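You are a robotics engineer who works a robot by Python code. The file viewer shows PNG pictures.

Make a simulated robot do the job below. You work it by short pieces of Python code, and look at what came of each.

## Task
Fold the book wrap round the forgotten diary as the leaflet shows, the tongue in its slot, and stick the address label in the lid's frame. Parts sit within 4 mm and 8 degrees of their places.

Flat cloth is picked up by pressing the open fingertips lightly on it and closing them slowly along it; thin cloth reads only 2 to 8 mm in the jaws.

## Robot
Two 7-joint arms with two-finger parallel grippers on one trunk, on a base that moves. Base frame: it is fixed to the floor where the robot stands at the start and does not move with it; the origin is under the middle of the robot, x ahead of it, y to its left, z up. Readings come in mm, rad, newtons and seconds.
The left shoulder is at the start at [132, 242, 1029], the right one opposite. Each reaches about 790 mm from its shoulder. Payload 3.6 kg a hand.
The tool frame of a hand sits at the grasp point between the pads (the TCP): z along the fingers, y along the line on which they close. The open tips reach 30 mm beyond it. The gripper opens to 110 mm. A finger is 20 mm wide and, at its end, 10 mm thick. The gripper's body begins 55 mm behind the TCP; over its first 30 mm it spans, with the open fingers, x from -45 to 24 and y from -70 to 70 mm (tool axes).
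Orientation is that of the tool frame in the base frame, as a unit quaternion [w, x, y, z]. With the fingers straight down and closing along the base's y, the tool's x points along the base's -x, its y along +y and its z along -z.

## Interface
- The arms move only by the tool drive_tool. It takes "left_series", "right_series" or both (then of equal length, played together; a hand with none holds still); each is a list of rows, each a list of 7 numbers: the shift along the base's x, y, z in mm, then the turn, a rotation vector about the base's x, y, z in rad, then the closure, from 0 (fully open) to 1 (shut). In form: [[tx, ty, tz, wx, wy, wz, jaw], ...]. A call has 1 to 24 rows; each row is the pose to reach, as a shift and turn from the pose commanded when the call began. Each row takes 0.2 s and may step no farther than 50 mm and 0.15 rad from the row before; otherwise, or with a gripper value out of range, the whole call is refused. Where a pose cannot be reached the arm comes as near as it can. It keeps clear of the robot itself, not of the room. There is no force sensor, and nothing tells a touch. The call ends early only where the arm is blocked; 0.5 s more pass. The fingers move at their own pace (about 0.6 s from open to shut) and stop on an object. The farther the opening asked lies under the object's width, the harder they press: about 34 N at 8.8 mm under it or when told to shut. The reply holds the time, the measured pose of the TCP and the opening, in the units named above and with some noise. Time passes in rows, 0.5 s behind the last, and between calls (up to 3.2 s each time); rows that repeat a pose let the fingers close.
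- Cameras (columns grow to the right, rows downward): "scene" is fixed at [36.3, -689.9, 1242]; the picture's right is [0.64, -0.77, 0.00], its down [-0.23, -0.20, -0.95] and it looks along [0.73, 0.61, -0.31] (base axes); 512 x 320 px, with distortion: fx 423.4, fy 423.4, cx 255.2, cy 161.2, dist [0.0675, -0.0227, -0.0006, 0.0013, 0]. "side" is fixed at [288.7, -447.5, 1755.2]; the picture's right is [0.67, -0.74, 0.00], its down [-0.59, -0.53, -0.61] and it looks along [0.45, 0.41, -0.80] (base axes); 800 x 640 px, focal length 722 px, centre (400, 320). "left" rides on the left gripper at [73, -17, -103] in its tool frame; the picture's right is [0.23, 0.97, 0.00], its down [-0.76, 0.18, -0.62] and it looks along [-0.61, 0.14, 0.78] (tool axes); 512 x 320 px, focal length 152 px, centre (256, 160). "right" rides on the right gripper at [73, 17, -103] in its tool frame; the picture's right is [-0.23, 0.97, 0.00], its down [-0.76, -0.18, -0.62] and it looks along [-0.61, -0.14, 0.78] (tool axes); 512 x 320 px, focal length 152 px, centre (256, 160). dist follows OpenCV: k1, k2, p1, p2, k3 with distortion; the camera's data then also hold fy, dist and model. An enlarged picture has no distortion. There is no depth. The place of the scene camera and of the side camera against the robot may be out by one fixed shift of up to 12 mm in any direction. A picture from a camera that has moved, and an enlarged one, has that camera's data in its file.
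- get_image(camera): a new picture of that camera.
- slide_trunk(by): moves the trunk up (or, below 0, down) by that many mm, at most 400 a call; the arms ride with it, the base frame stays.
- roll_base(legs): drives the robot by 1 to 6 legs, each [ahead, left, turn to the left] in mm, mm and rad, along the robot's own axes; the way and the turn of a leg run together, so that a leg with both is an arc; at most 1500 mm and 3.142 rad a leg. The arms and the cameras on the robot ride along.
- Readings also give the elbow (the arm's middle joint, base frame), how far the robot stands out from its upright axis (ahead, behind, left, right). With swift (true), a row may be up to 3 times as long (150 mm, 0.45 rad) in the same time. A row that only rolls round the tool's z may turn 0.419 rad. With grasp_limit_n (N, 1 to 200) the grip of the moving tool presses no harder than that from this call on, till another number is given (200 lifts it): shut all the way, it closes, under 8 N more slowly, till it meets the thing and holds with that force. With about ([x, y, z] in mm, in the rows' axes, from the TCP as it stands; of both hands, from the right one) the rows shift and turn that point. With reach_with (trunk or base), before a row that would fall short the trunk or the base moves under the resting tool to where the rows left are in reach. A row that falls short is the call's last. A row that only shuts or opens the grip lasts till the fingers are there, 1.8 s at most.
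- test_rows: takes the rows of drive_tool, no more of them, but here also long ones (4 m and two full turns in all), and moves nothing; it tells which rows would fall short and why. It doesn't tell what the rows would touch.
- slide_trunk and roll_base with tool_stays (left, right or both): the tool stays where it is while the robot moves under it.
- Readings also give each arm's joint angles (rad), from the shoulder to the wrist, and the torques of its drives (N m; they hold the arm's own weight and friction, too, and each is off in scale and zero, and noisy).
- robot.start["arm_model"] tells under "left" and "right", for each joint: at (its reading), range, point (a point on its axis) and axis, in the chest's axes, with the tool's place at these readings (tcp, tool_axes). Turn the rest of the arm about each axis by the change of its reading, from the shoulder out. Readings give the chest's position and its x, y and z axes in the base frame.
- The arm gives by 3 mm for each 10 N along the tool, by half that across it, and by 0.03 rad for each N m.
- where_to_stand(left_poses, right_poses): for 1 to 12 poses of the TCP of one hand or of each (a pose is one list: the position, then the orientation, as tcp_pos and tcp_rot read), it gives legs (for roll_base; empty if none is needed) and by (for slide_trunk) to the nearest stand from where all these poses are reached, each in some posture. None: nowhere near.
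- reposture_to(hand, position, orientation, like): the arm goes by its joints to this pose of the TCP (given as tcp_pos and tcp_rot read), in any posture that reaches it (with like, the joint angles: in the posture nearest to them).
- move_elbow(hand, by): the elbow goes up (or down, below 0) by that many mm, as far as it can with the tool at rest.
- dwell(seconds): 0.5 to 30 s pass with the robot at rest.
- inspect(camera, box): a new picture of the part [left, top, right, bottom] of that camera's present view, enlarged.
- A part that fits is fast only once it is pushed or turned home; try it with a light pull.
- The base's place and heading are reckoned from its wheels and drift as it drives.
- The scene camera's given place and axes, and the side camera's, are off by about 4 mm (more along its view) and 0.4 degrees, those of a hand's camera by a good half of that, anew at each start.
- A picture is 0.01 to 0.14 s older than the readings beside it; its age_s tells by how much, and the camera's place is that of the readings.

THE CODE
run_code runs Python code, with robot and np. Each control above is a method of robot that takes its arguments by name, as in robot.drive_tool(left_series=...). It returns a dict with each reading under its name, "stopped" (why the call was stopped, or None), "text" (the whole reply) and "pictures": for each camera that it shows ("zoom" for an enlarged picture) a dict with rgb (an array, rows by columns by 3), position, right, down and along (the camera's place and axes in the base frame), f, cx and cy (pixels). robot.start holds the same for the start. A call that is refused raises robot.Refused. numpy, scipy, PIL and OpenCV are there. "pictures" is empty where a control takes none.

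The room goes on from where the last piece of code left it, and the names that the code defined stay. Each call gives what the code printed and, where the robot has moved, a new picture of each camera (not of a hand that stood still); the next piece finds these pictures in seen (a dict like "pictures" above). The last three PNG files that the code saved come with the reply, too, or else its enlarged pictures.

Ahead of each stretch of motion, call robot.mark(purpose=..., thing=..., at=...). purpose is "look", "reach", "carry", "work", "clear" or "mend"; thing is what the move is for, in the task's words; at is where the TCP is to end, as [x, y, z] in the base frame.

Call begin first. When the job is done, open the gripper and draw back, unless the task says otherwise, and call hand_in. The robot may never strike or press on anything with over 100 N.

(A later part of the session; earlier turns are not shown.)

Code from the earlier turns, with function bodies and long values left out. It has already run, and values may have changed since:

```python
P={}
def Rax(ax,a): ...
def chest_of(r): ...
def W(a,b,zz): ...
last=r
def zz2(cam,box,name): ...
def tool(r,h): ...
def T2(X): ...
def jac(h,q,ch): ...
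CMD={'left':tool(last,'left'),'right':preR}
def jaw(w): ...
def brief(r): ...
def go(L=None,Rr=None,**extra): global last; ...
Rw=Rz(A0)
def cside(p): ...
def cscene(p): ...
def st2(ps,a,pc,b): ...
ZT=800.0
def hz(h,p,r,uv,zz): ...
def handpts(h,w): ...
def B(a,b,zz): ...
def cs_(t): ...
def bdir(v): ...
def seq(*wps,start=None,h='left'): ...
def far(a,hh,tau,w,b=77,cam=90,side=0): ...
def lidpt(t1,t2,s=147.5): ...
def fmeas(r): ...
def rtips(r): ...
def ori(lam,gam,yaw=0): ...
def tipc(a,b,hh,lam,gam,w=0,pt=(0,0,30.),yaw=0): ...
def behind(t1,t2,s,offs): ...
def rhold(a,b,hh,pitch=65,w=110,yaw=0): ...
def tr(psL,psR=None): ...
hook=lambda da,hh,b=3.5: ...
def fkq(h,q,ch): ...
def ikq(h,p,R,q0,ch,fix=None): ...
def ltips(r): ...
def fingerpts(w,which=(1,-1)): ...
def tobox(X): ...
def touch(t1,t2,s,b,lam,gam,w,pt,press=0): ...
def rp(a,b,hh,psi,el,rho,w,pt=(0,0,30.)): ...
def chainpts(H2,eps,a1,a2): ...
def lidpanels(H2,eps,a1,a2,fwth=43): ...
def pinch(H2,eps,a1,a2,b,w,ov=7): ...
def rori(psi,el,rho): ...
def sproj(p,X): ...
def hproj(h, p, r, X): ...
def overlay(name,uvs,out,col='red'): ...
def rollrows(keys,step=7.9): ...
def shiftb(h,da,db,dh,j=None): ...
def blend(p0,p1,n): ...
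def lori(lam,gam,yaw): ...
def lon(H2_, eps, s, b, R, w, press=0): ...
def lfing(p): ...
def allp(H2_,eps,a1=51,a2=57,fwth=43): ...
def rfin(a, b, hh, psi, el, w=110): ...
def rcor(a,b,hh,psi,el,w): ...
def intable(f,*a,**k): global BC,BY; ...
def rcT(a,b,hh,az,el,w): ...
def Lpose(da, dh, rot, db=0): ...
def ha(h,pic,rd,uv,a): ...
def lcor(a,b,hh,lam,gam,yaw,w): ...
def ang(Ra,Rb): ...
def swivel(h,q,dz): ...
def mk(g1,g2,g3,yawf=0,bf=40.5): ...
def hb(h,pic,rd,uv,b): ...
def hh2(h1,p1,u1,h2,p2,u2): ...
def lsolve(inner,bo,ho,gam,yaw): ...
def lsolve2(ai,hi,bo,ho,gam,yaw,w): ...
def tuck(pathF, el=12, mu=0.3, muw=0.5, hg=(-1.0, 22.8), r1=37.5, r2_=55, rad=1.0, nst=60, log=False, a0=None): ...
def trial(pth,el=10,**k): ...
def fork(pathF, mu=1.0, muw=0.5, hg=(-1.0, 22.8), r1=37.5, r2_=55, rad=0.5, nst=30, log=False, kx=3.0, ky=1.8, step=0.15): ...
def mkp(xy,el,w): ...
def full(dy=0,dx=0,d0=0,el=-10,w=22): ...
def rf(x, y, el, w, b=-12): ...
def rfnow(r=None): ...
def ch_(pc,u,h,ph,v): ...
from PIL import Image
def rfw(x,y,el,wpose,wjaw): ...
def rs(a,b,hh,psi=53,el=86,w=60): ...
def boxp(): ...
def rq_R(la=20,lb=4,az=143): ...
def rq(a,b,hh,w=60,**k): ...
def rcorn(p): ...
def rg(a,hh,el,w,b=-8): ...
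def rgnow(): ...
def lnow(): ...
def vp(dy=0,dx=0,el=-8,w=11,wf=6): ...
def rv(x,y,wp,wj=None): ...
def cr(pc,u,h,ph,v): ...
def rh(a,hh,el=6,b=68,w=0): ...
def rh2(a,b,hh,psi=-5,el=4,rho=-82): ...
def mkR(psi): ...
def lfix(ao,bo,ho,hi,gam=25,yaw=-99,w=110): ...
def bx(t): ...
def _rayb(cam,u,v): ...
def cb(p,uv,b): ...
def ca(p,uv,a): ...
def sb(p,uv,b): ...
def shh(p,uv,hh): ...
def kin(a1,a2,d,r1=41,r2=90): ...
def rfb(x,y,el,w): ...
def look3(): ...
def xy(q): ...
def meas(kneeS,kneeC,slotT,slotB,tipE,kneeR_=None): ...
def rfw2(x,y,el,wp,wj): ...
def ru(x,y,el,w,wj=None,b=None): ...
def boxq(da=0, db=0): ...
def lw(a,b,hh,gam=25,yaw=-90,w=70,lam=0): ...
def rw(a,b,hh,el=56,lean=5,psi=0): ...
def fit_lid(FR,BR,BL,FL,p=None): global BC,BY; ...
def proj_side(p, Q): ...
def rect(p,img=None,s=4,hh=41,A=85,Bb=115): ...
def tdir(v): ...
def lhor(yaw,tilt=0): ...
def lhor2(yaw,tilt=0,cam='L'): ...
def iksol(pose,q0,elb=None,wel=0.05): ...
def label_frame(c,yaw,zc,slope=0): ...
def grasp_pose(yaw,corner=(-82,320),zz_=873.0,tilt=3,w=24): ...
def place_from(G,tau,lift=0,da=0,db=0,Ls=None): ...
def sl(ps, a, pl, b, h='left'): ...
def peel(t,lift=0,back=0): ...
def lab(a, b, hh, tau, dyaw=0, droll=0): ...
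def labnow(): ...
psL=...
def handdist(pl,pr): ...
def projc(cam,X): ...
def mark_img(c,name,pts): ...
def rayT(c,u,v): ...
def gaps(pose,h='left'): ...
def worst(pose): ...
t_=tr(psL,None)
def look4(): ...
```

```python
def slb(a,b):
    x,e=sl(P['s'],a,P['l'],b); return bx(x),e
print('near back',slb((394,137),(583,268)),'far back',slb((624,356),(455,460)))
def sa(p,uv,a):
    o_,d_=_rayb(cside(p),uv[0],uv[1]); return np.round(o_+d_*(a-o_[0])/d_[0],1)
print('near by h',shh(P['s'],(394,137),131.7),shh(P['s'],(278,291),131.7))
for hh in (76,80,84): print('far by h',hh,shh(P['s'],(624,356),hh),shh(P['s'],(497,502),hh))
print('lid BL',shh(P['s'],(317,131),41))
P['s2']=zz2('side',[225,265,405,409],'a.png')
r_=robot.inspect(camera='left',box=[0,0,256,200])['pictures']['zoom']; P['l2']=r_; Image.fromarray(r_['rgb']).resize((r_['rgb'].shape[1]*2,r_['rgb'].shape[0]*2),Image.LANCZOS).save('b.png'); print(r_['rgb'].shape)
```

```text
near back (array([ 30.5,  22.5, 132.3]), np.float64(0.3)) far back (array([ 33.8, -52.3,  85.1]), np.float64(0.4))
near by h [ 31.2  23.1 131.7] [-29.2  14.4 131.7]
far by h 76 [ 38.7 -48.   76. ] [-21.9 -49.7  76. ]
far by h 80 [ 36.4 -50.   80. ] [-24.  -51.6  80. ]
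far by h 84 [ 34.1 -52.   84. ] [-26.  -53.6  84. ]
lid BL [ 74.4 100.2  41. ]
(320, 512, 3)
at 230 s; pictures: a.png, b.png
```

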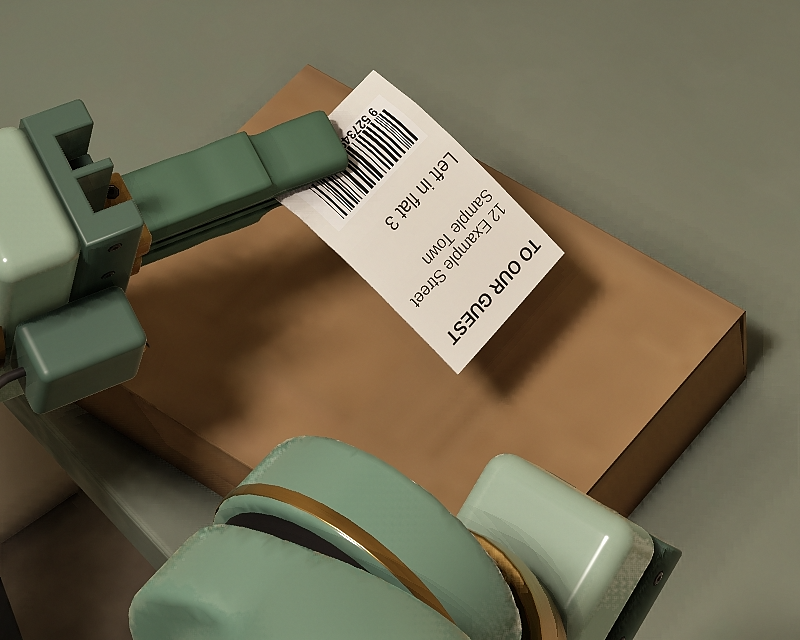

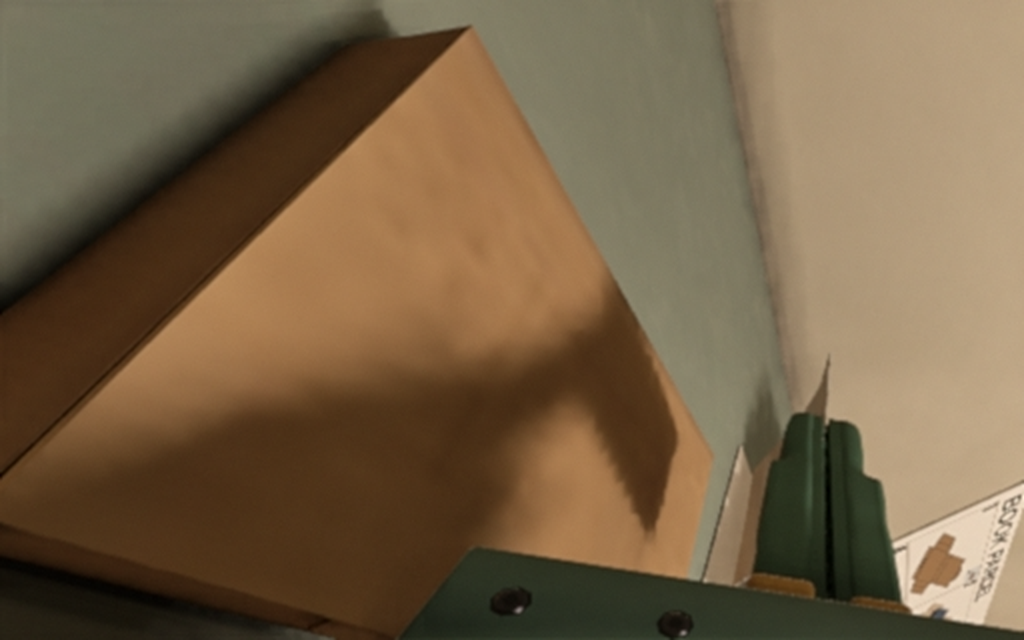

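```python
for nm,u in (('BL',(309,64)),('BR',(745,311)),('right edge',(587,495)),('left edge',(243,127)),('front edge',(247,481)),('front edge2',(102,385))): print(nm,shh(P['s2'],u,41))
print('scene FR',cb(P['c'],(624,603),-100),'BR',cb(P['c'],(1018,392),-100))
t,e=st2(P['s2'],(745,311),P['c'],(1018,392)); print(bx(t),e)
print('L cam lid BL',tobox(np.array([W(*hz('left',P['l2'],last,(471,26),841))])),'BR',tobox(np.array([W(*hz('left',P['l2'],last,(713,457),841))])))
p_=zz2('side',[225,265,405,409],'a.png'); M_=np.mean([rect(robot.inspect(camera='side',box=[225,265,405,409])['pictures']['zoom']) for i in range(3)],0); Image.fromarray(np.clip(M_*1.2,0,255).astype('u1')).save('a.png')
```

```text
BL [ 74.7 100.2  41. ]
BR [ 74.3 -98.2  41. ]
right edge [-18.7 -98.5  41. ]
left edge [ 37.5 100.6  41. ]
front edge [-79.7  -1.   41. ]
front edge2 [-78.1  65.6  41. ]
scene FR [ -74.8 -100.    42.4] BR [  71.  -100.    42.1]
[ 74.4 -97.8  40.5] 0.2
L cam lid BL [[73.99 99.95 41.  ]] BR [[ 73.5  -98.99  41.  ]]
at 230 s; pictures: a.png
```

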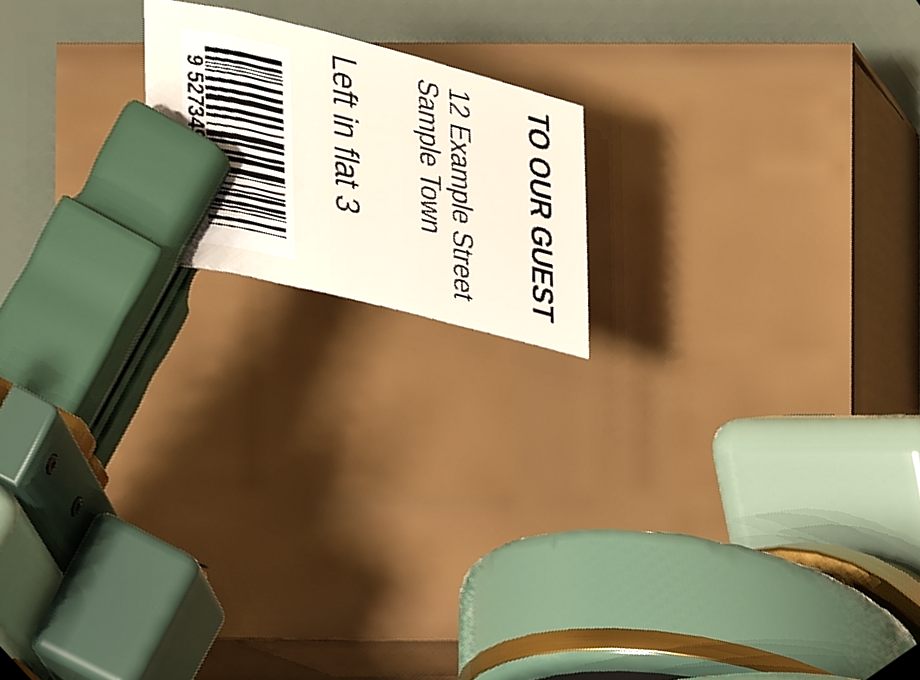

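```python
from scipy.optimize import minimize,brentq
def chain(tau,k,H=None,n=12,s0=18.):
    ds=(90-s0)/n; t0=np.radians(tau)
    def xy_(th): 
        x=np.r_[s0*np.cos(t0),s0*np.cos(t0)+np.cumsum(ds*np.cos(th))]; y=np.r_[s0*np.sin(t0),s0*np.sin(t0)+np.cumsum(ds*np.sin(th))]; return x,y
    def E(th):
        x,y=xy_(th); e=0.5*k*np.sum(np.diff(np.r_[t0,th])**2)-np.sum((y[1:]+y[:-1])/2)
        if H is not None: e+=20*np.sum(np.maximum(0,y-H)**2)
        return e
    th=minimize(E,np.full(n,t0),method='BFGS').x; x,y=xy_(th); return round(x[-1],1),round(y[-1],1),round(np.degrees(th[-1]),1)
kk=brentq(lambda k:chain(20,k)[1]-47,500,50000); print(kk,chain(20,kk))
for tau in (25,30,35): print(tau,chain(tau,kk),[(H,chain(tau,kk,H)) for H in (55,50,46,43,40)])
for hh,tau in ((88,20),(90,26),(86,28),(85,30),(84,32)):
    print(hh,tau,gaps(lab(-1.5,35,hh,tau,dyaw=-1.8)))
```

```text
4872.119815668203 (np.float64(75.9), np.float64(47.0), np.float64(38.7))
25 (np.float64(72.2), np.float64(52.7), np.float64(42.7)) [(55, (np.float64(72.2), np.float64(52.7), np.float64(42.7))), (50, (np.float64(74.3), np.float64(50.0), np.float64(38.7))), (46, (np.float64(77.1), np.float64(46.1), np.float64(33.1))), (43, (np.float64(79.0), np.float64(43.1), np.float64(29.1))), (40, (np.float64(80.6), np.float64(40.1), np.float64(25.1)))]
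30 (np.float64(68.1), np.float64(58.0), np.float64(46.6)) [(55, (np.float64(70.8), np.float64(55.0), np.float64(41.9))), (50, (np.float64(74.7), np.float64(50.1), np.float64(34.6))), (46, (np.float64(77.3), np.float64(46.1), np.float64(29.1))), (43, (np.float64(78.9), np.float64(43.1), np.float64(25.1))), (40, (np.float64(80.4), np.float64(40.1), np.float64(21.2)))]
35 (np.float64(63.6), np.float64(63.0), np.float64(50.5)) [(55, (np.float64(71.1), np.float64(55.1), np.float64(37.7))), (50, (np.float64(74.7), np.float64(50.1), np.float64(30.6))), (46, (np.float64(77.1), np.float64(46.2), np.float64(25.2))), (43, (np.float64(78.6), np.float64(43.2), np.float64(21.2))), (40, (np.float64(79.9), np.float64(40.2), np.float64(17.4)))]
88 20 {'f+': 41.4, 'f-': 31.3, 'body': 0.5, 'cam': 63.0, 'table': 31.8}
90 26 {'f+': 41.9, 'f-': 33.0, 'body': 5.5, 'cam': 72.6, 'table': 36.9}
86 28 {'f+': 37.5, 'f-': 28.6, 'body': 4.5, 'cam': 72.2, 'table': 34.1}
85 30 {'f+': 36.0, 'f-': 27.3, 'body': 4.7, 'cam': 74.0, 'table': 34.3}
84 32 {'f+': 34.5, 'f-': 26.1, 'body': 5.0, 'cam': 75.8, 'table': 34.6}
at 230 s; pictures: none, as the robot has not moved
```

```python
Lnow=(*CMD['left'],1.0); H2_=lab(-1.4,22.2,103,30,dyaw=-1.8)
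psL=blend(Lnow,H2_,3); t_=tr(psL,None); assert t_.startswith('every row'),t_
robot.mark(purpose='carry',thing='address label',at=[float(v) for v in H2_[0]])
go(psL,None)
def look4():
    P['s']=zz2('side',[260,275,380,371],'a.png')
    P['l']=zz2('left',[170,90,298,170],'b.png')
    print(labnow())
look4()
```

```text
left tcp [-44.82  -8.53 907.  ] dev [-0.86 -0.76  1.08] rot dev 0.3 w 0.1 [ 0.17  0.38 -0.72  1.91  1.99  1.03  2.05] elb [-392.15  261.76  938.4 ]
right tcp [ -84.75 -226.01  920.5 ] dev [1.88 2.38 0.25] rot dev 0.2 w 0.0 [ 1.77  0.42 -2.16  1.84  1.18 -0.95  0.02] elb [-285.42 -463.27 1243.2 ]
[[ 27.6  20.7 104. ]
 [ -2.4  21.7 104.1]
 [-32.4  22.6 104.1]]
at 231 s; pictures: scene, left, side, a.png, b.png
```

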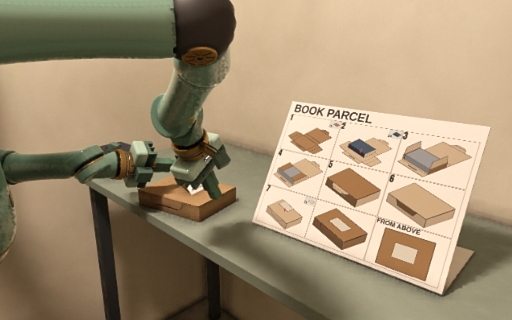

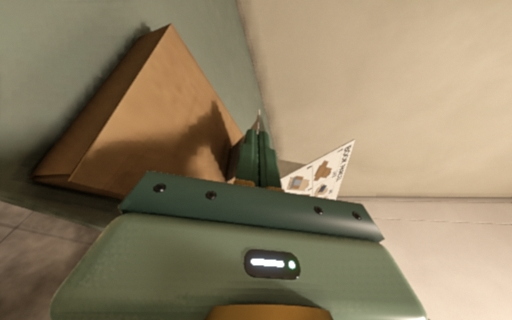

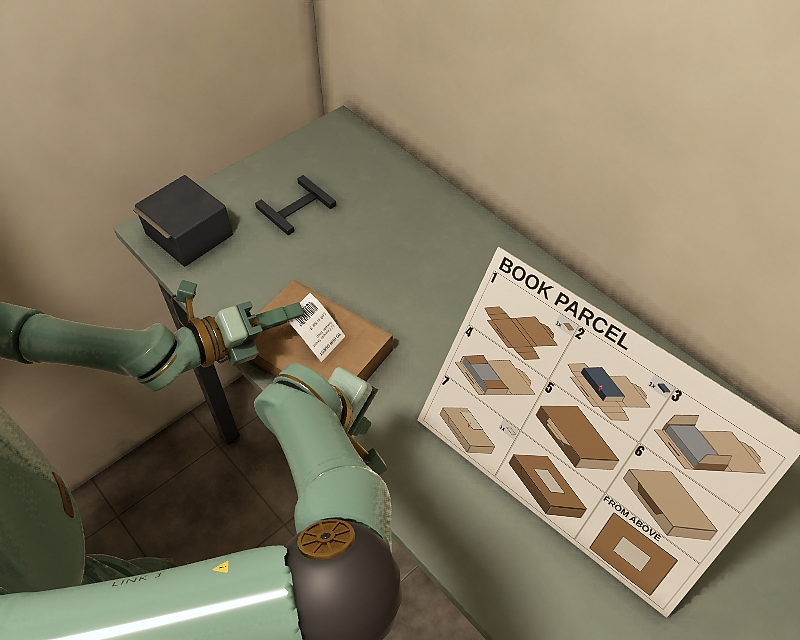

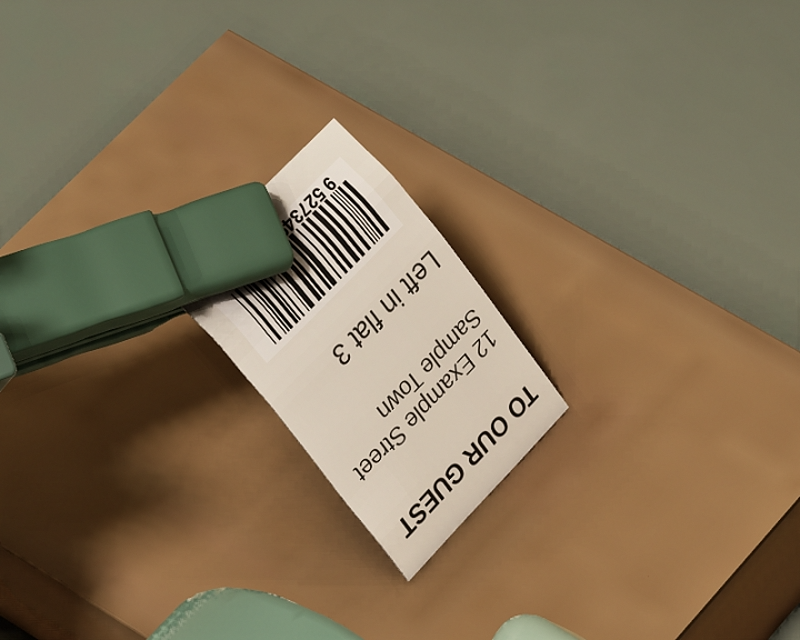

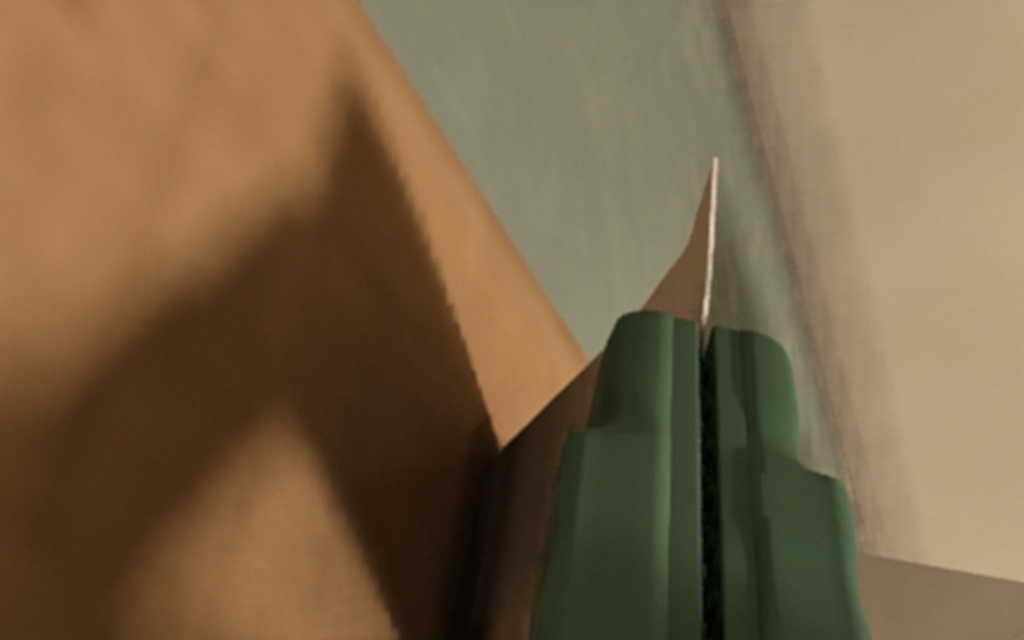

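```python
print('near back',slb((334,119),(715,158)),'far back',slb((568,407),(503,450)))
for hh in (41.3,43,46): print('far by h',hh,shh(P['s'],(568,407),hh),shh(P['s'],(408,581),hh))
P['s']=zz2('side',[260,275,380,371],'a.png')
P['l']=zz2('left',[200,110,280,160],'b.png'); Image.open('b.png').point(lambda v:min(255,int(255*(v/255)**0.55*1.1))).save('b.png')
P['c']=zz2('scene',[170,175,218,205],'c.png')
```

```text
near back (array([ 30. ,  23.3, 103.2]), np.float64(0.7)) far back (array([ 29.2, -39.5,  41.9]), np.float64(0.7))
far by h 41.3 [ 30.3 -38.9  41.3] [-29.4 -38.7  41.3]
far by h 43 [ 29.4 -39.7  43. ] [-30.2 -39.5  43. ]
far by h 46 [ 27.7 -41.2  46. ] [-31.6 -41.   46. ]
at 231 s; pictures: a.png, b.png, c.png
```

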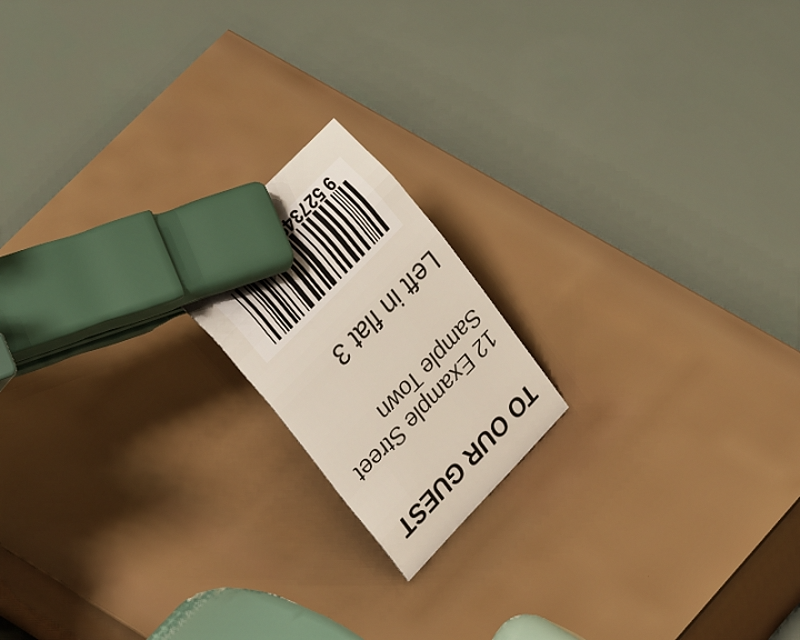

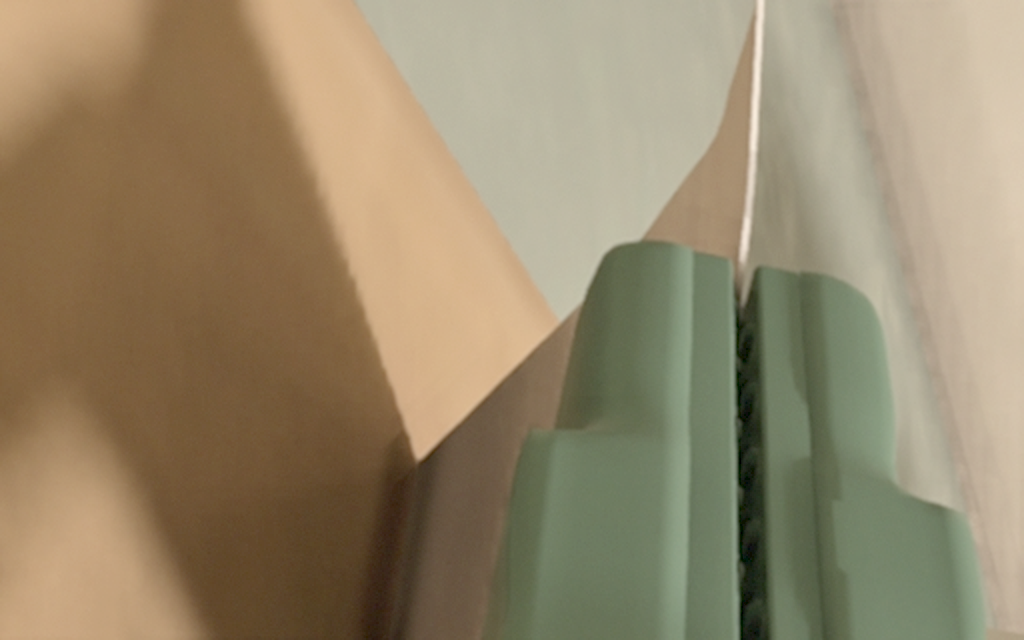

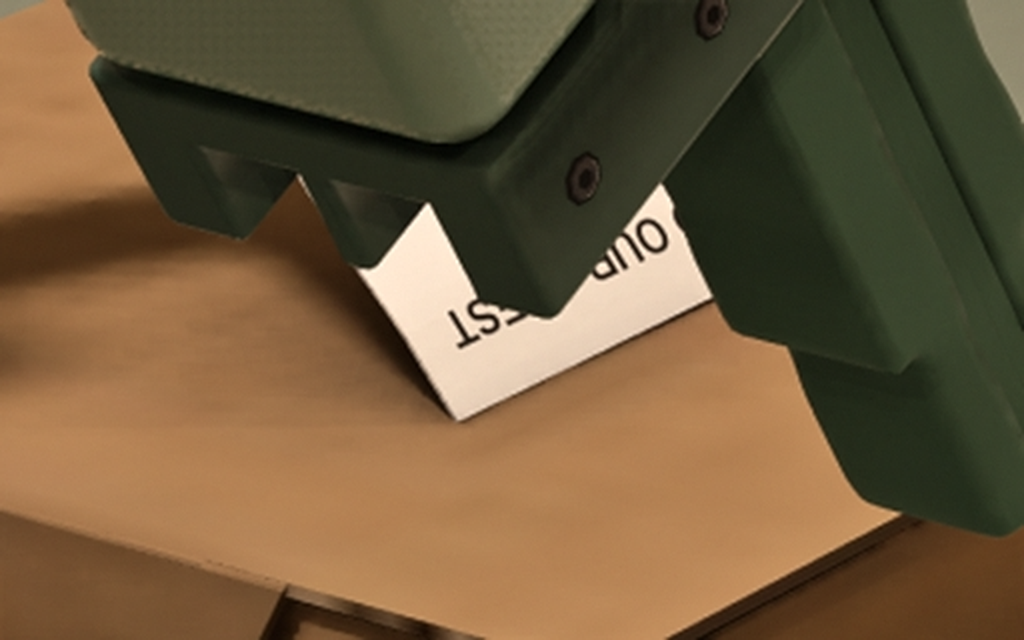

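```python
psL=[lab(-1.6,20.5,108,30,dyaw=-1.7),lab(-1.8,17.4,107,30,dyaw=-1.7),lab(-1.8,17.6,102.5,30,dyaw=-1.7)]
t_=tr(psL,None); assert t_.startswith('every row'),t_
robot.mark(purpose='carry',thing='address label',at=[float(v) for v in psL[-1][0]])
go(psL,None); look4()
```

```text
left tcp [-44.55 -11.32 905.6 ] dev [-1.23  1.08  0.18] rot dev 0.4 w 0.1 [ 0.17  0.36 -0.73  1.9   1.98  1.03  2.05] elb [-395.16  256.64  938.8 ]
right tcp [ -84.76 -225.91  920.5 ] dev [1.87 2.48 0.25] rot dev 0.2 w 0.0 [ 1.77  0.42 -2.16  1.84  1.18 -0.95  0.02] elb [-285.42 -463.27 1243.2 ]
[[ 27.2  17.9 102.5]
 [ -2.8  18.8 102.6]
 [-32.8  19.8 102.7]]
at 232 s; pictures: scene, left, side, a.png, b.png
```

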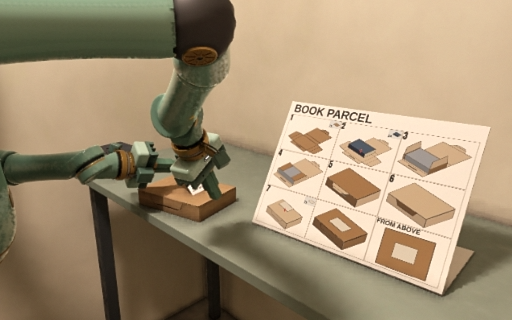

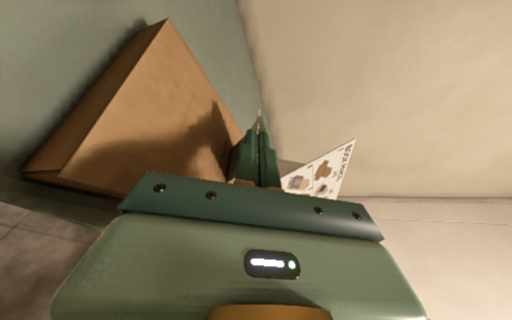

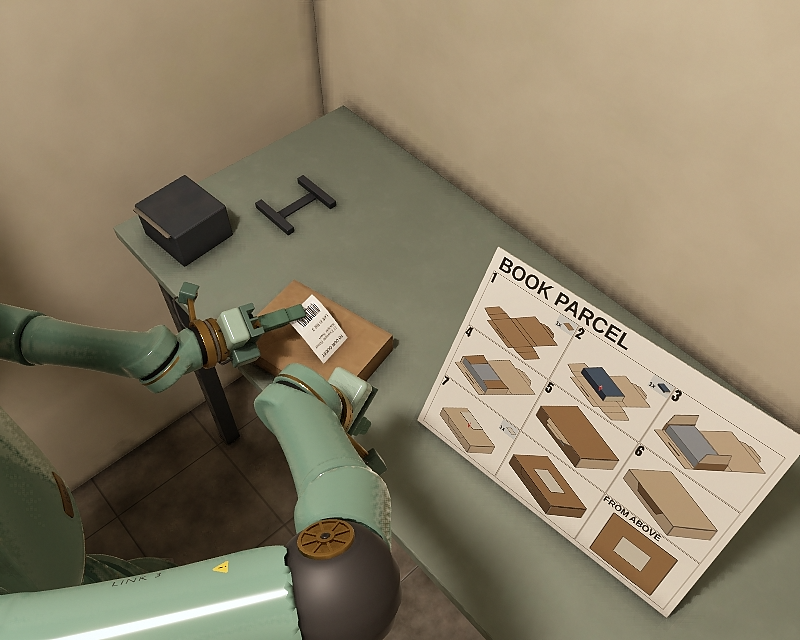

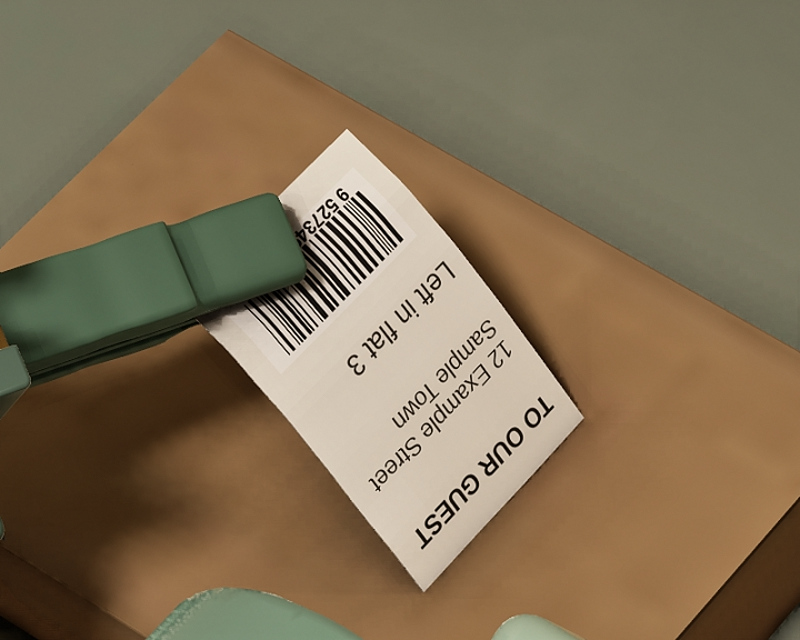

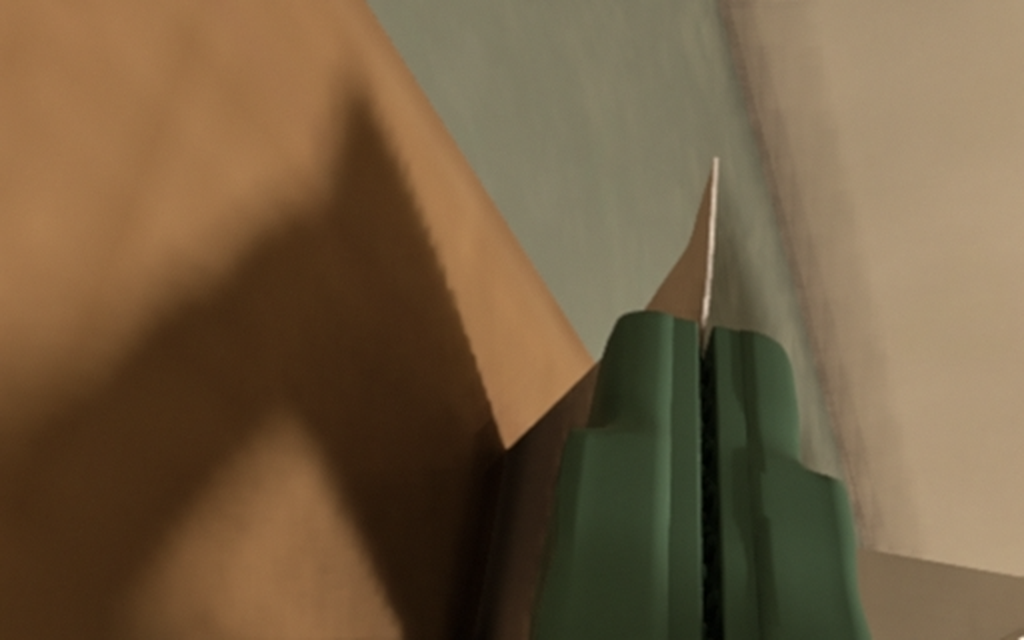

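```python
print('near back',slb((347,129),(715,158)),'far back',slb((584,418),(507,450)))
print('far',shh(P['s'],(584,418),41.6),shh(P['s'],(425,592),41.6))
def rpin(a,b,hh,el=62,psi=0,lean=0):
    # lowest edge of the shut fingertips (lower finger's outer tip edge, middle) at box (a,b,h)
    R=Rax(bdir((1,0,0)),lean)@rori(psi,el,-90); return W(*B(a,b,ZT+hh))-R@np.array([0,7.5,31.5]),R,1.0
Lay=lab(-1.8,33.0,85.5,31,dyaw=-1.7); print(gaps(Lay))
for el,psi in ((62,0),(70,0),(75,0),(70,15)):
    pr=rpin(0,-43,41,el,psi); print(el,psi,handdist(Lay,pr),gaps(pr,'right'),tr(None,seq(pr,h='right'))[:80])
print(np.round(tobox(np.array([pr[0]+pr[1]@np.array(v) for v in ((0,10,31.5),(0,-10,31.5),(10,0,31.5))])),1))
```

```text
near back (array([ 30.1,  19.5, 103.6]), np.float64(0.2)) far back (array([ 29.7, -44.3,  42.6]), np.float64(0.5))
far [ 29.7 -44.   41.6] [-29.7 -43.9  41.6]
{'f+': 36.3, 'f-': 27.7, 'body': 5.7, 'cam': 74.7, 'table': 35.5}
62 0 13.9 {'f+': 0.0, 'f-': 4.5, 'body': 51.9, 'cam': 97.2, 'table': 91.8} every row is in reach
70 0 24.3 {'f+': 0.3, 'f-': 3.7, 'body': 62.5, 'cam': 107.8, 'table': 103.6} every row is in reach
75 0 29.0 {'f+': 0.5, 'f-': 3.1, 'body': 69.1, 'cam': 113.8, 'table': 110.4} every row is in reach
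70 15 37.0 {'f+': 0.3, 'f-': 3.7, 'body': 62.3, 'cam': 109.4, 'table': 103.6} every row is in reach
[[ -2.3 -43.6  40.1]
 [ 15.9 -38.7  47. ]
 [  9.4 -50.8  43.6]]
at 232 s; pictures: scene, side
```

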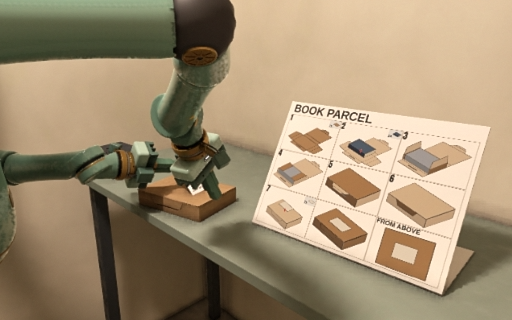

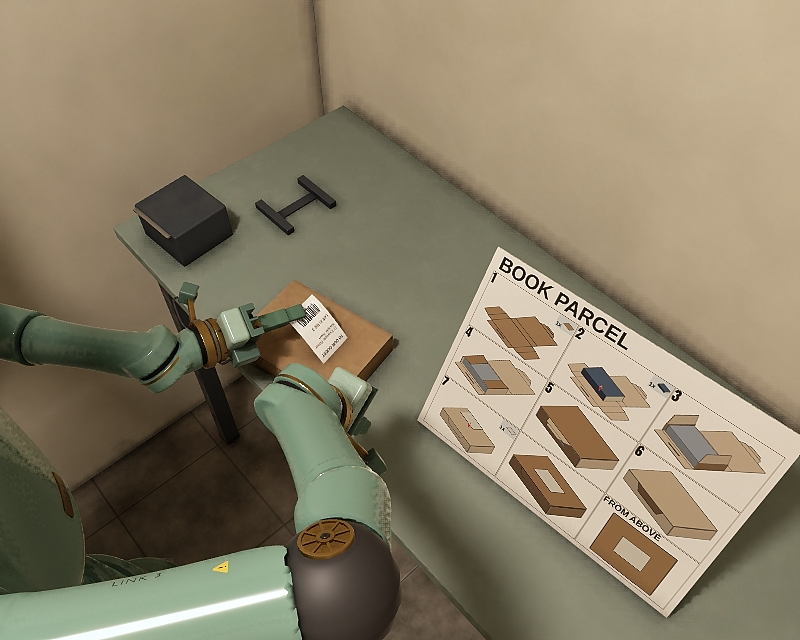

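```python
Lay=lab(-1.8,30.2,85.3,31,dyaw=-1.7)
psL=[lab(-1.8,23.8,95.5,30.3,dyaw=-1.7),lab(-1.8,27.4,90.3,30.7,dyaw=-1.7),Lay]
Rh=rpin(-1.5,-48,56,70,10); Rnow=(*CMD['right'],1.0)
psR=seq((Rh[0]+bdir((-8,-30,14)),Rh[1],1.0),Rh,h='right')
t_=tr(psL,psR); print(len(psR),t_,gaps(Lay),[handdist(Lay,p) for p in psR]); assert t_.startswith('every row'),t_
robot.mark(purpose='carry',thing='address label (lay it down; right hand comes to press)',at=[float(v) for v in Lay[0]])
go(psL,psR)
P['r']=zz2('right',[176,70,336,170],'a.png')
P['c']=zz2('scene',[130,150,242,220],'b.png')
P['l']=zz2('left',[150,80,310,180],'c.png')
def rtip(r=None):
    p,R=tool(r or last,'right'); return np.round(tobox(np.array([p+R@np.array([x,7.5,31.5]) for x in (-10,10)])),1)
print(labnow(),rtip())
```

```text
5 every row is in reach {'f+': 36.1, 'f-': 27.5, 'body': 5.6, 'cam': 73.0, 'table': 35.3} [120.4, 94.4, 71.4, 57.7, 40.1]
left tcp [-48.55  -3.37 890.6 ] dev [-2.4  -3.2   2.29] rot dev 0.2 w 0.1 [ 0.15  0.4  -0.73  1.87  1.96  1.    2.11] elb [-397.29  266.98  941.2 ]
right tcp [ -2.12 -75.66 887.8 ] dev [ 0.39  1.36 -0.37] rot dev 0.5 w 0.0 [ 1.56 -0.15 -2.04  0.97  1.78 -0.98 -0.68] elb [-243.14 -290.98 1185.5 ]
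[[ 25.1  26.6  87.8]
 [ -4.9  27.6  87.7]
 [-34.8  28.5  87.6]] [[ -2.8 -36.8  55.7]
 [  0.8 -56.4  55.6]]
at 234 s; pictures: scene, right, left, side, a.png, b.png, c.png
```

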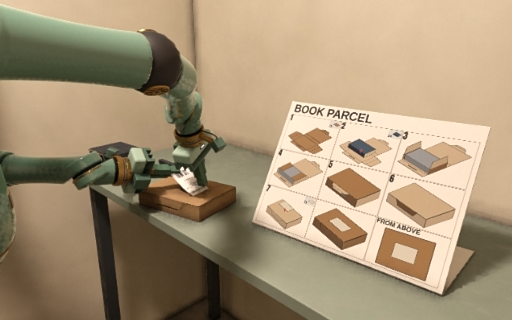

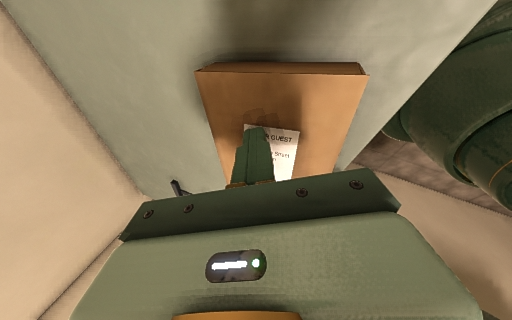

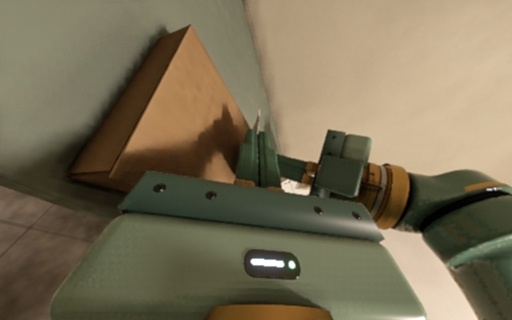

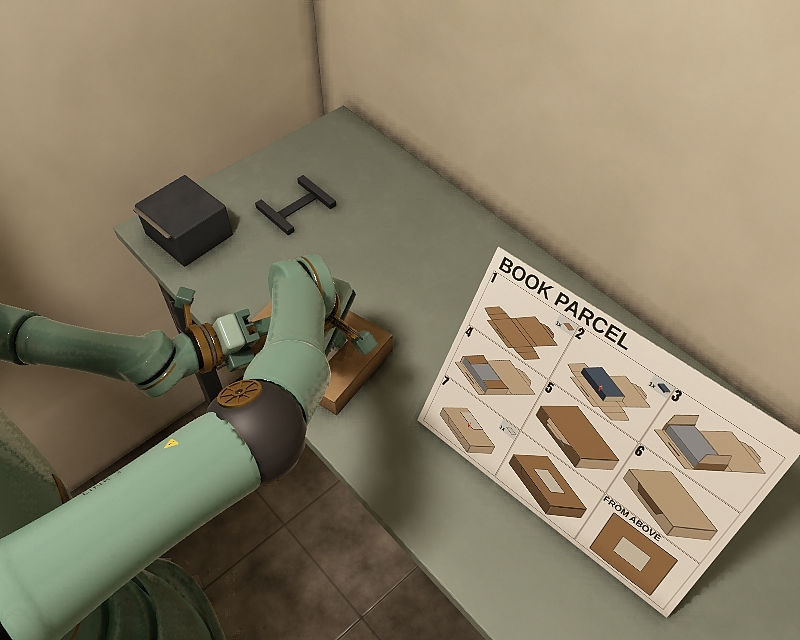

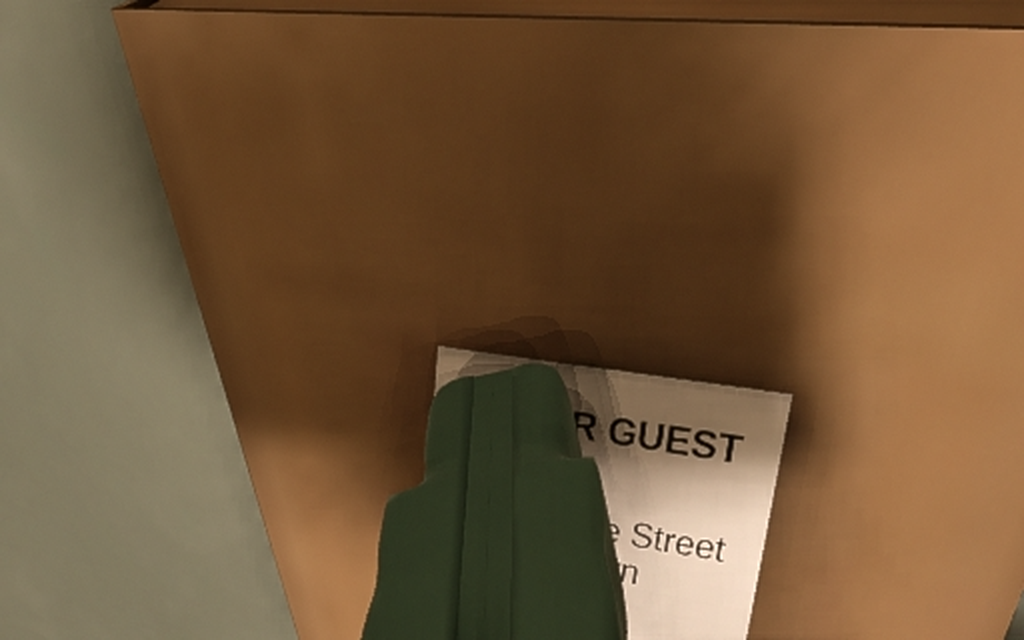

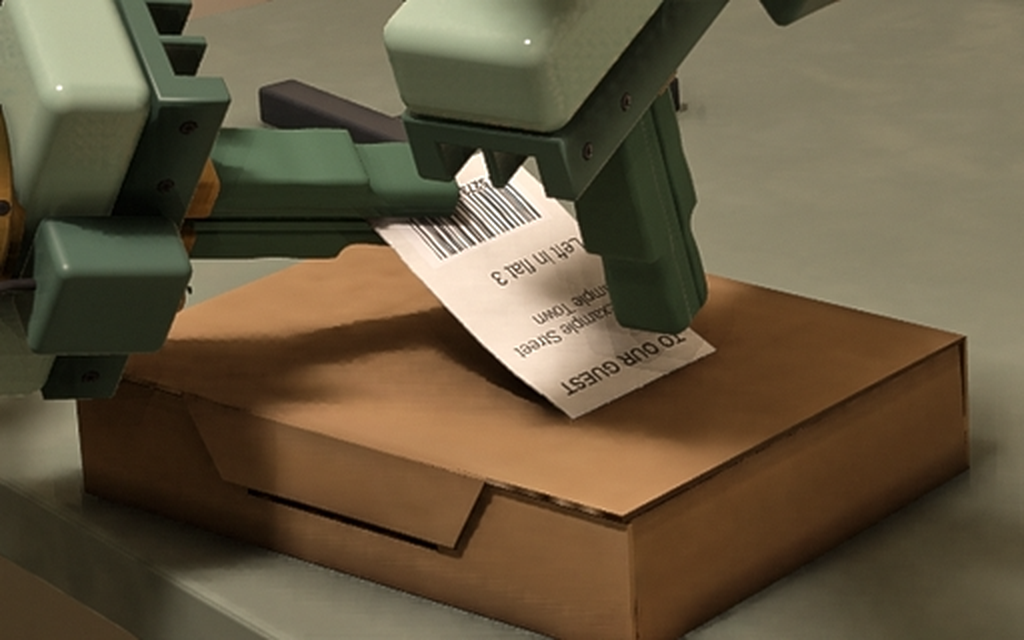

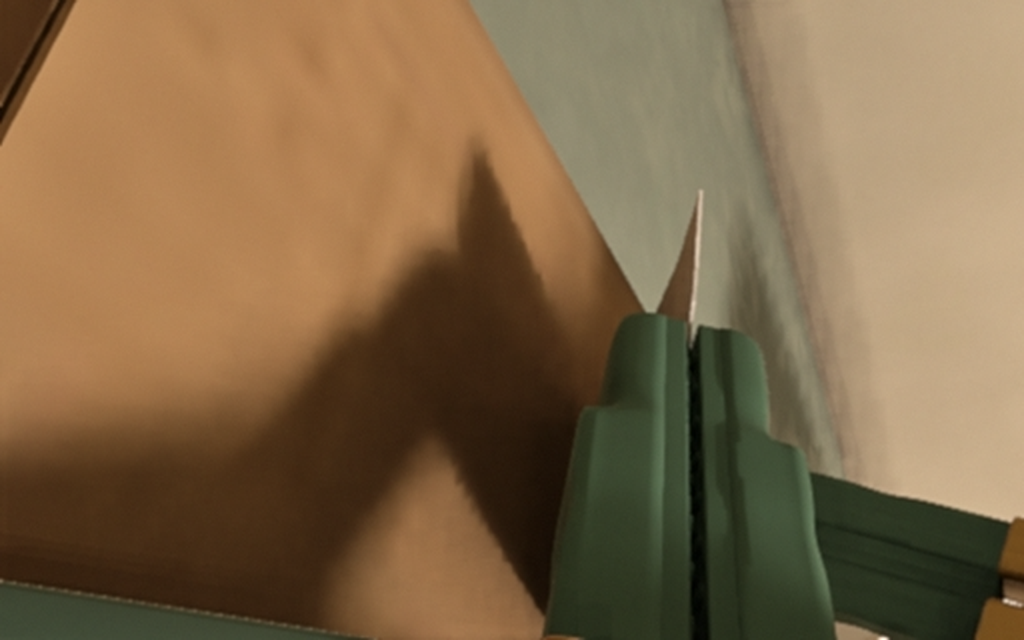

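```python
print([l for l in last['text'].split('\n') if 'torq' in l or 'chest pos' in l])
def hq(h,p,uv,hh): return np.round(tobox(np.array([W(*hz(h,p,last,uv,800+hh))]))[0],1)
print('R cam far corners',hq('right',P['r'],(438,346),41.6),hq('right',P['r'],(792,394),41.6),'lid BR',hq('right',P['r'],(113,9),41),'right edge',hq('right',P['r'],(1020,28),41),'back edge',hq('right',P['r'],(300,638),41),'front edge',hq('right',P['r'],(1007,638),41))
def cq(p,uv,hh):
    o_,d_=_rayb(cscene(p),uv[0]/2,uv[1]/2); return np.round(o_+d_*(hh-o_[2])/d_[2],1)
print('scene far corners',cq(P['c'],(716,350),41.6),cq(P['c'],(574,418),41.6),'lid FR',cq(P['c'],(627,517),41),'BR',cq(P['c'],(965,336),41))
P['s']=zz2('side',[190,290,290,370],'a.png')
P['l']=zz2('left',[40,120,200,220],'b.png')
P['c']=zz2('scene',[115,170,163,200],'c.png')
```

```text
['left_joint torques: [10.75, 13.31, 1.88, 3.93, -0.77, -0.44, -0.01]', 'right_joint torques: [15.85, -1.73, 6.25, -2.48, -0.23, -0.01, 0.14]', 'chest position: [185.7, 105.2, 1235.6]']
R cam far corners [ 25.8 -46.9  41.6] [-34.1 -46.2  41.6] lid BR [ 73.5 -97.7  41. ] right edge [-53.  -97.6  41. ] back edge [73.6 40.1 41. ] front edge [-76.3  -2.8  41. ]
scene far corners [ 26.9 -47.1  41.6] [-31.5 -45.8  41.6] lid FR [-72.1 -98.2  41. ] BR [ 73.7 -98.6  41. ]
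at 234 s; pictures: a.png, b.png, c.png
```

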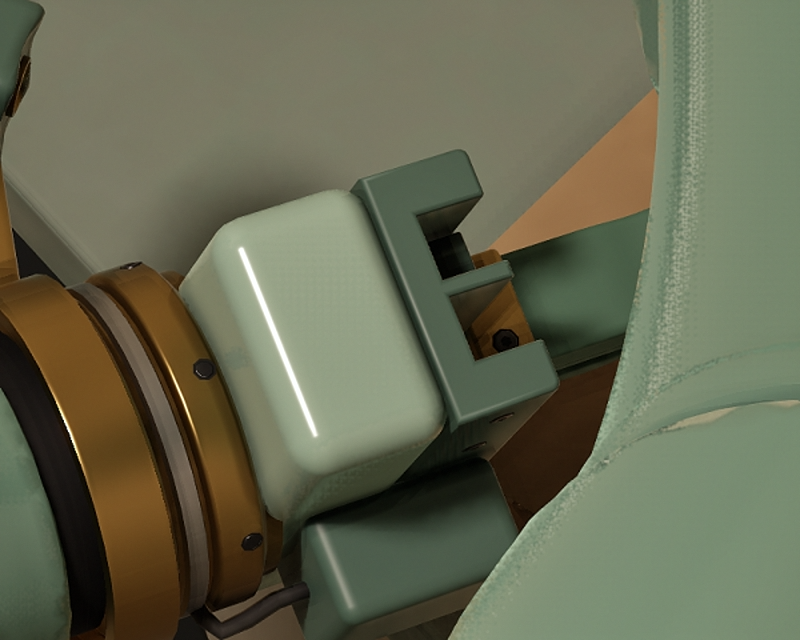

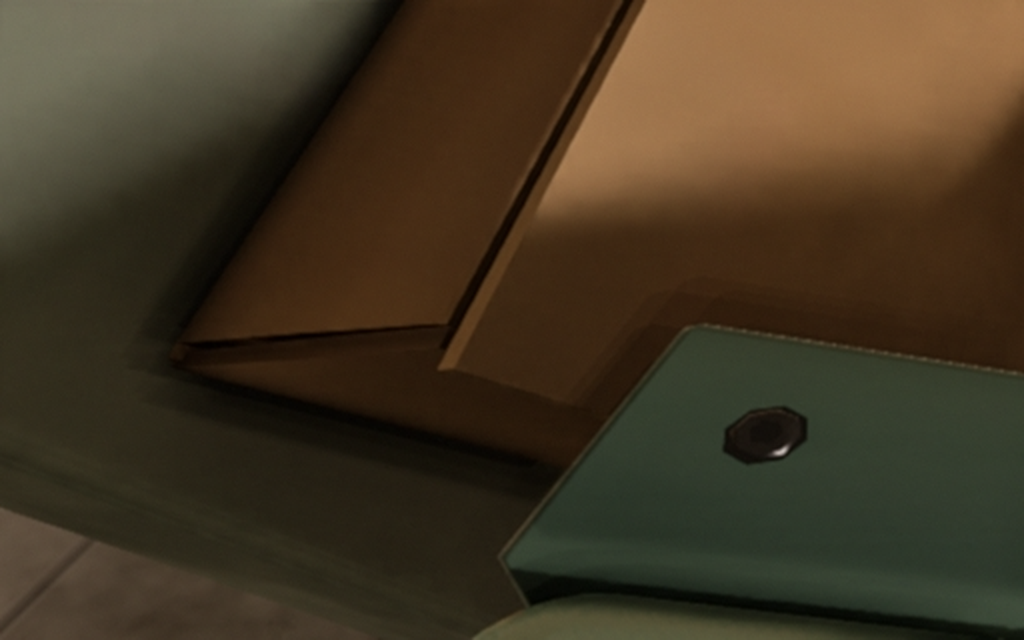

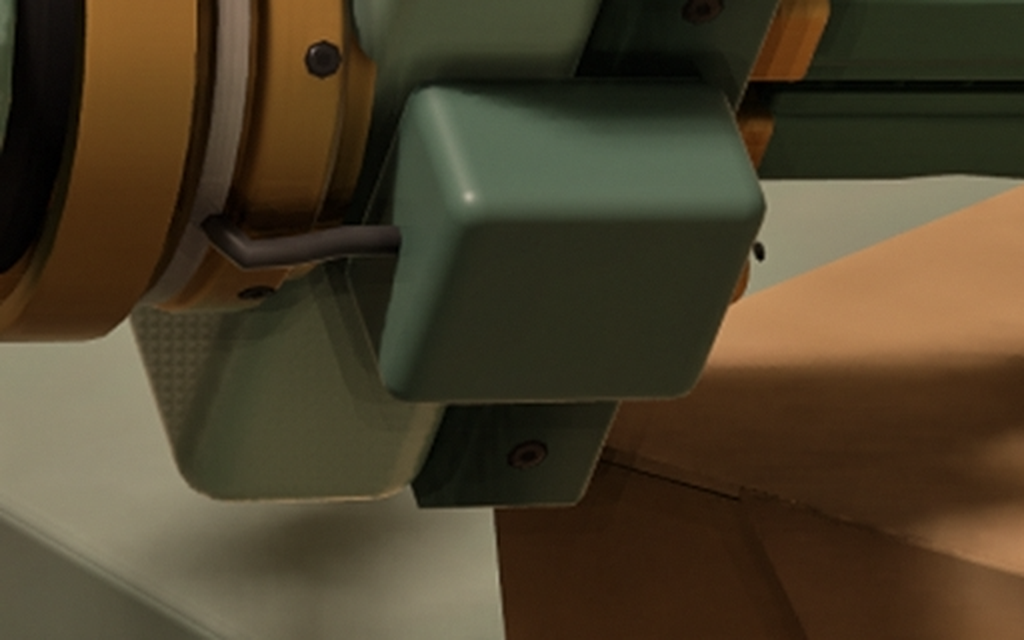

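```python
print(T2(np.array(last['chest position'])),T2(np.array([185.7,109.0,1234.6])),last['chest axes'],last['robot x, y, heading'])
ch=chest_of(last)
def gravJ(h,q):
    p,R,pts,J=jac(h,np.array(q),ch); ax=J[3:]/200
    if abs(np.linalg.norm(ax[:,0])-1)>0.01: ax=J[3:]/np.linalg.norm(J[3:],axis=0)
    cols=[]
    for X,first in ((pts[3],3),(pts[5],5),(p-R[:,2]*90,7)):
        cols.append([ (ax[:,j]@np.cross((X-pts[j])/1000,[0,0,9.81]) if j<first else 0) for j in range(7)])
    return np.array(cols).T,pts
dat=[([0.846,0.072,-2.145,1.288,-0.529,-1.78,1.218],[8.62,-4.13,4.96,1.26,-0.69,-0.88,0.06]),([0.9,0.07,-2.13,1.36,-0.4,-1.64,1.09],[8.98,-3.33,4.99,1.11,-0.87,-1.01,0.14]),(last['right_joint angles'],last['right_joint torques'])]
A=np.concatenate([gravJ('right',q)[0] for q,t in dat]); y_=np.concatenate([t for q,t in dat]); m_,*_=np.linalg.lstsq(A,y_,rcond=None); print(m_,np.round(A@m_-y_,1))
GL,pts=gravJ('left',last['left_joint angles']); print('pred',np.round(GL@m_,1),'meas',last['left_joint torques']); print([np.round(T2(x)) for x in pts])
print('pred old',np.round(gravJ('left',[0.756,-0.098,0.169,1.122,2.515,2.442,0.881])[0]@m_,1))
```

```text
[-523.19  -62.99 1235.6 ] [-523.56  -59.2  1234.6 ] [[0.9489, -0.297, -0.1071], [0.299, 0.9542, 0.0031], [0.1013, -0.035, 0.9942]] [151.3, 123.9, -0.3]
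[2.07 0.62 1.46] [ 0.3  0.3 -0.9  1.6 -0.4 -0.3 -0.1  0.4 -0.5 -0.5  1.8 -0.3 -0.1 -0.1 -0.3  0.8 -0.9  1.2  0.   0.3 -0.1]
pred [ 7.2  0.2  2.8  6.5 -1.  -0.6  0. ] meas [10.75, 13.31, 1.88, 3.93, -0.77, -0.44, -0.01]
[array([-469.,  103., 1234.]), array([-455.,  170., 1234.]), array([-444.,  205., 1148.]), array([-399.,  264.,  941.]), array([-340.,  190.,  919.]), array([-233.,   27.,  930.]), array([-180.,   18.,  919.])]
pred old [14.3 -0.9 -0.7  5.6  0.6  0.5 -0. ]
at 234 s; pictures: none, as the robot has not moved
```

```python
robot.mark(purpose='mend',thing='left elbow (take it off the wall cabinet)',at=[float(v) for v in CMD['left'][0]])
r_=robot.move_elbow(hand='left',by=-15); last=r_; print(r_['stopped']); brief(r_)
print([l for l in last['text'].split('\n') if 'torq' in l or 'chest pos' in l]); print(last['text'][:300])
P['r']=zz2('right',[176,70,336,170],'a.png')
P['c']=zz2('scene',[130,150,242,220],'b.png')
print(labnow(),rtip())
```

```text
None
left tcp [-46.57   0.04 890.2 ] dev [-0.43  0.21  1.89] rot dev 0.2 w 0.1 [ 0.07  0.29 -0.59  1.87  1.98  0.87  2.03] elb [-426.2   244.23  927.8 ]
right tcp [ -0.35 -73.28 886.7 ] dev [ 2.16  3.74 -1.47] rot dev 0.4 w 0.0 [ 1.56 -0.15 -2.05  0.97  1.78 -0.98 -0.68] elb [-242.19 -286.36 1185.8 ]
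['left_joint torques: [6.38, 0.06, 0.9, 3.88, -0.78, -0.48, 0.05]', 'right_joint torques: [16.37, -1.58, 6.07, -2.69, -0.2, -0.05, 0.13]', 'chest position: [187.7, 109.1, 1235.0]']
time: 234.8
left_tcp_pos: [666.2, 121.1, 890.2]
left_tcp_rot: [0.39, 0.714, 0.304, 0.496]
left_grip_width: 0.1
left_joint angles: [0.066, 0.293, -0.593, 1.869, 1.983, 0.866, 2.033]
left_joint torques: [6.38, 0.06, 0.9, 3.88, -0.78, -0.48, 0.05]
left_elbow: [312.4, 401.4, 927.8]
right_tcp_pos: [705.0
[[ 27.8  29.5  87.4]
 [ -2.2  30.4  87.3]
 [-32.2  31.4  87.2]] [[ -0.5 -34.9  54.5]
 [  3.1 -54.6  54.5]]
at 235 s; pictures: scene, left, side, a.png, b.png
```

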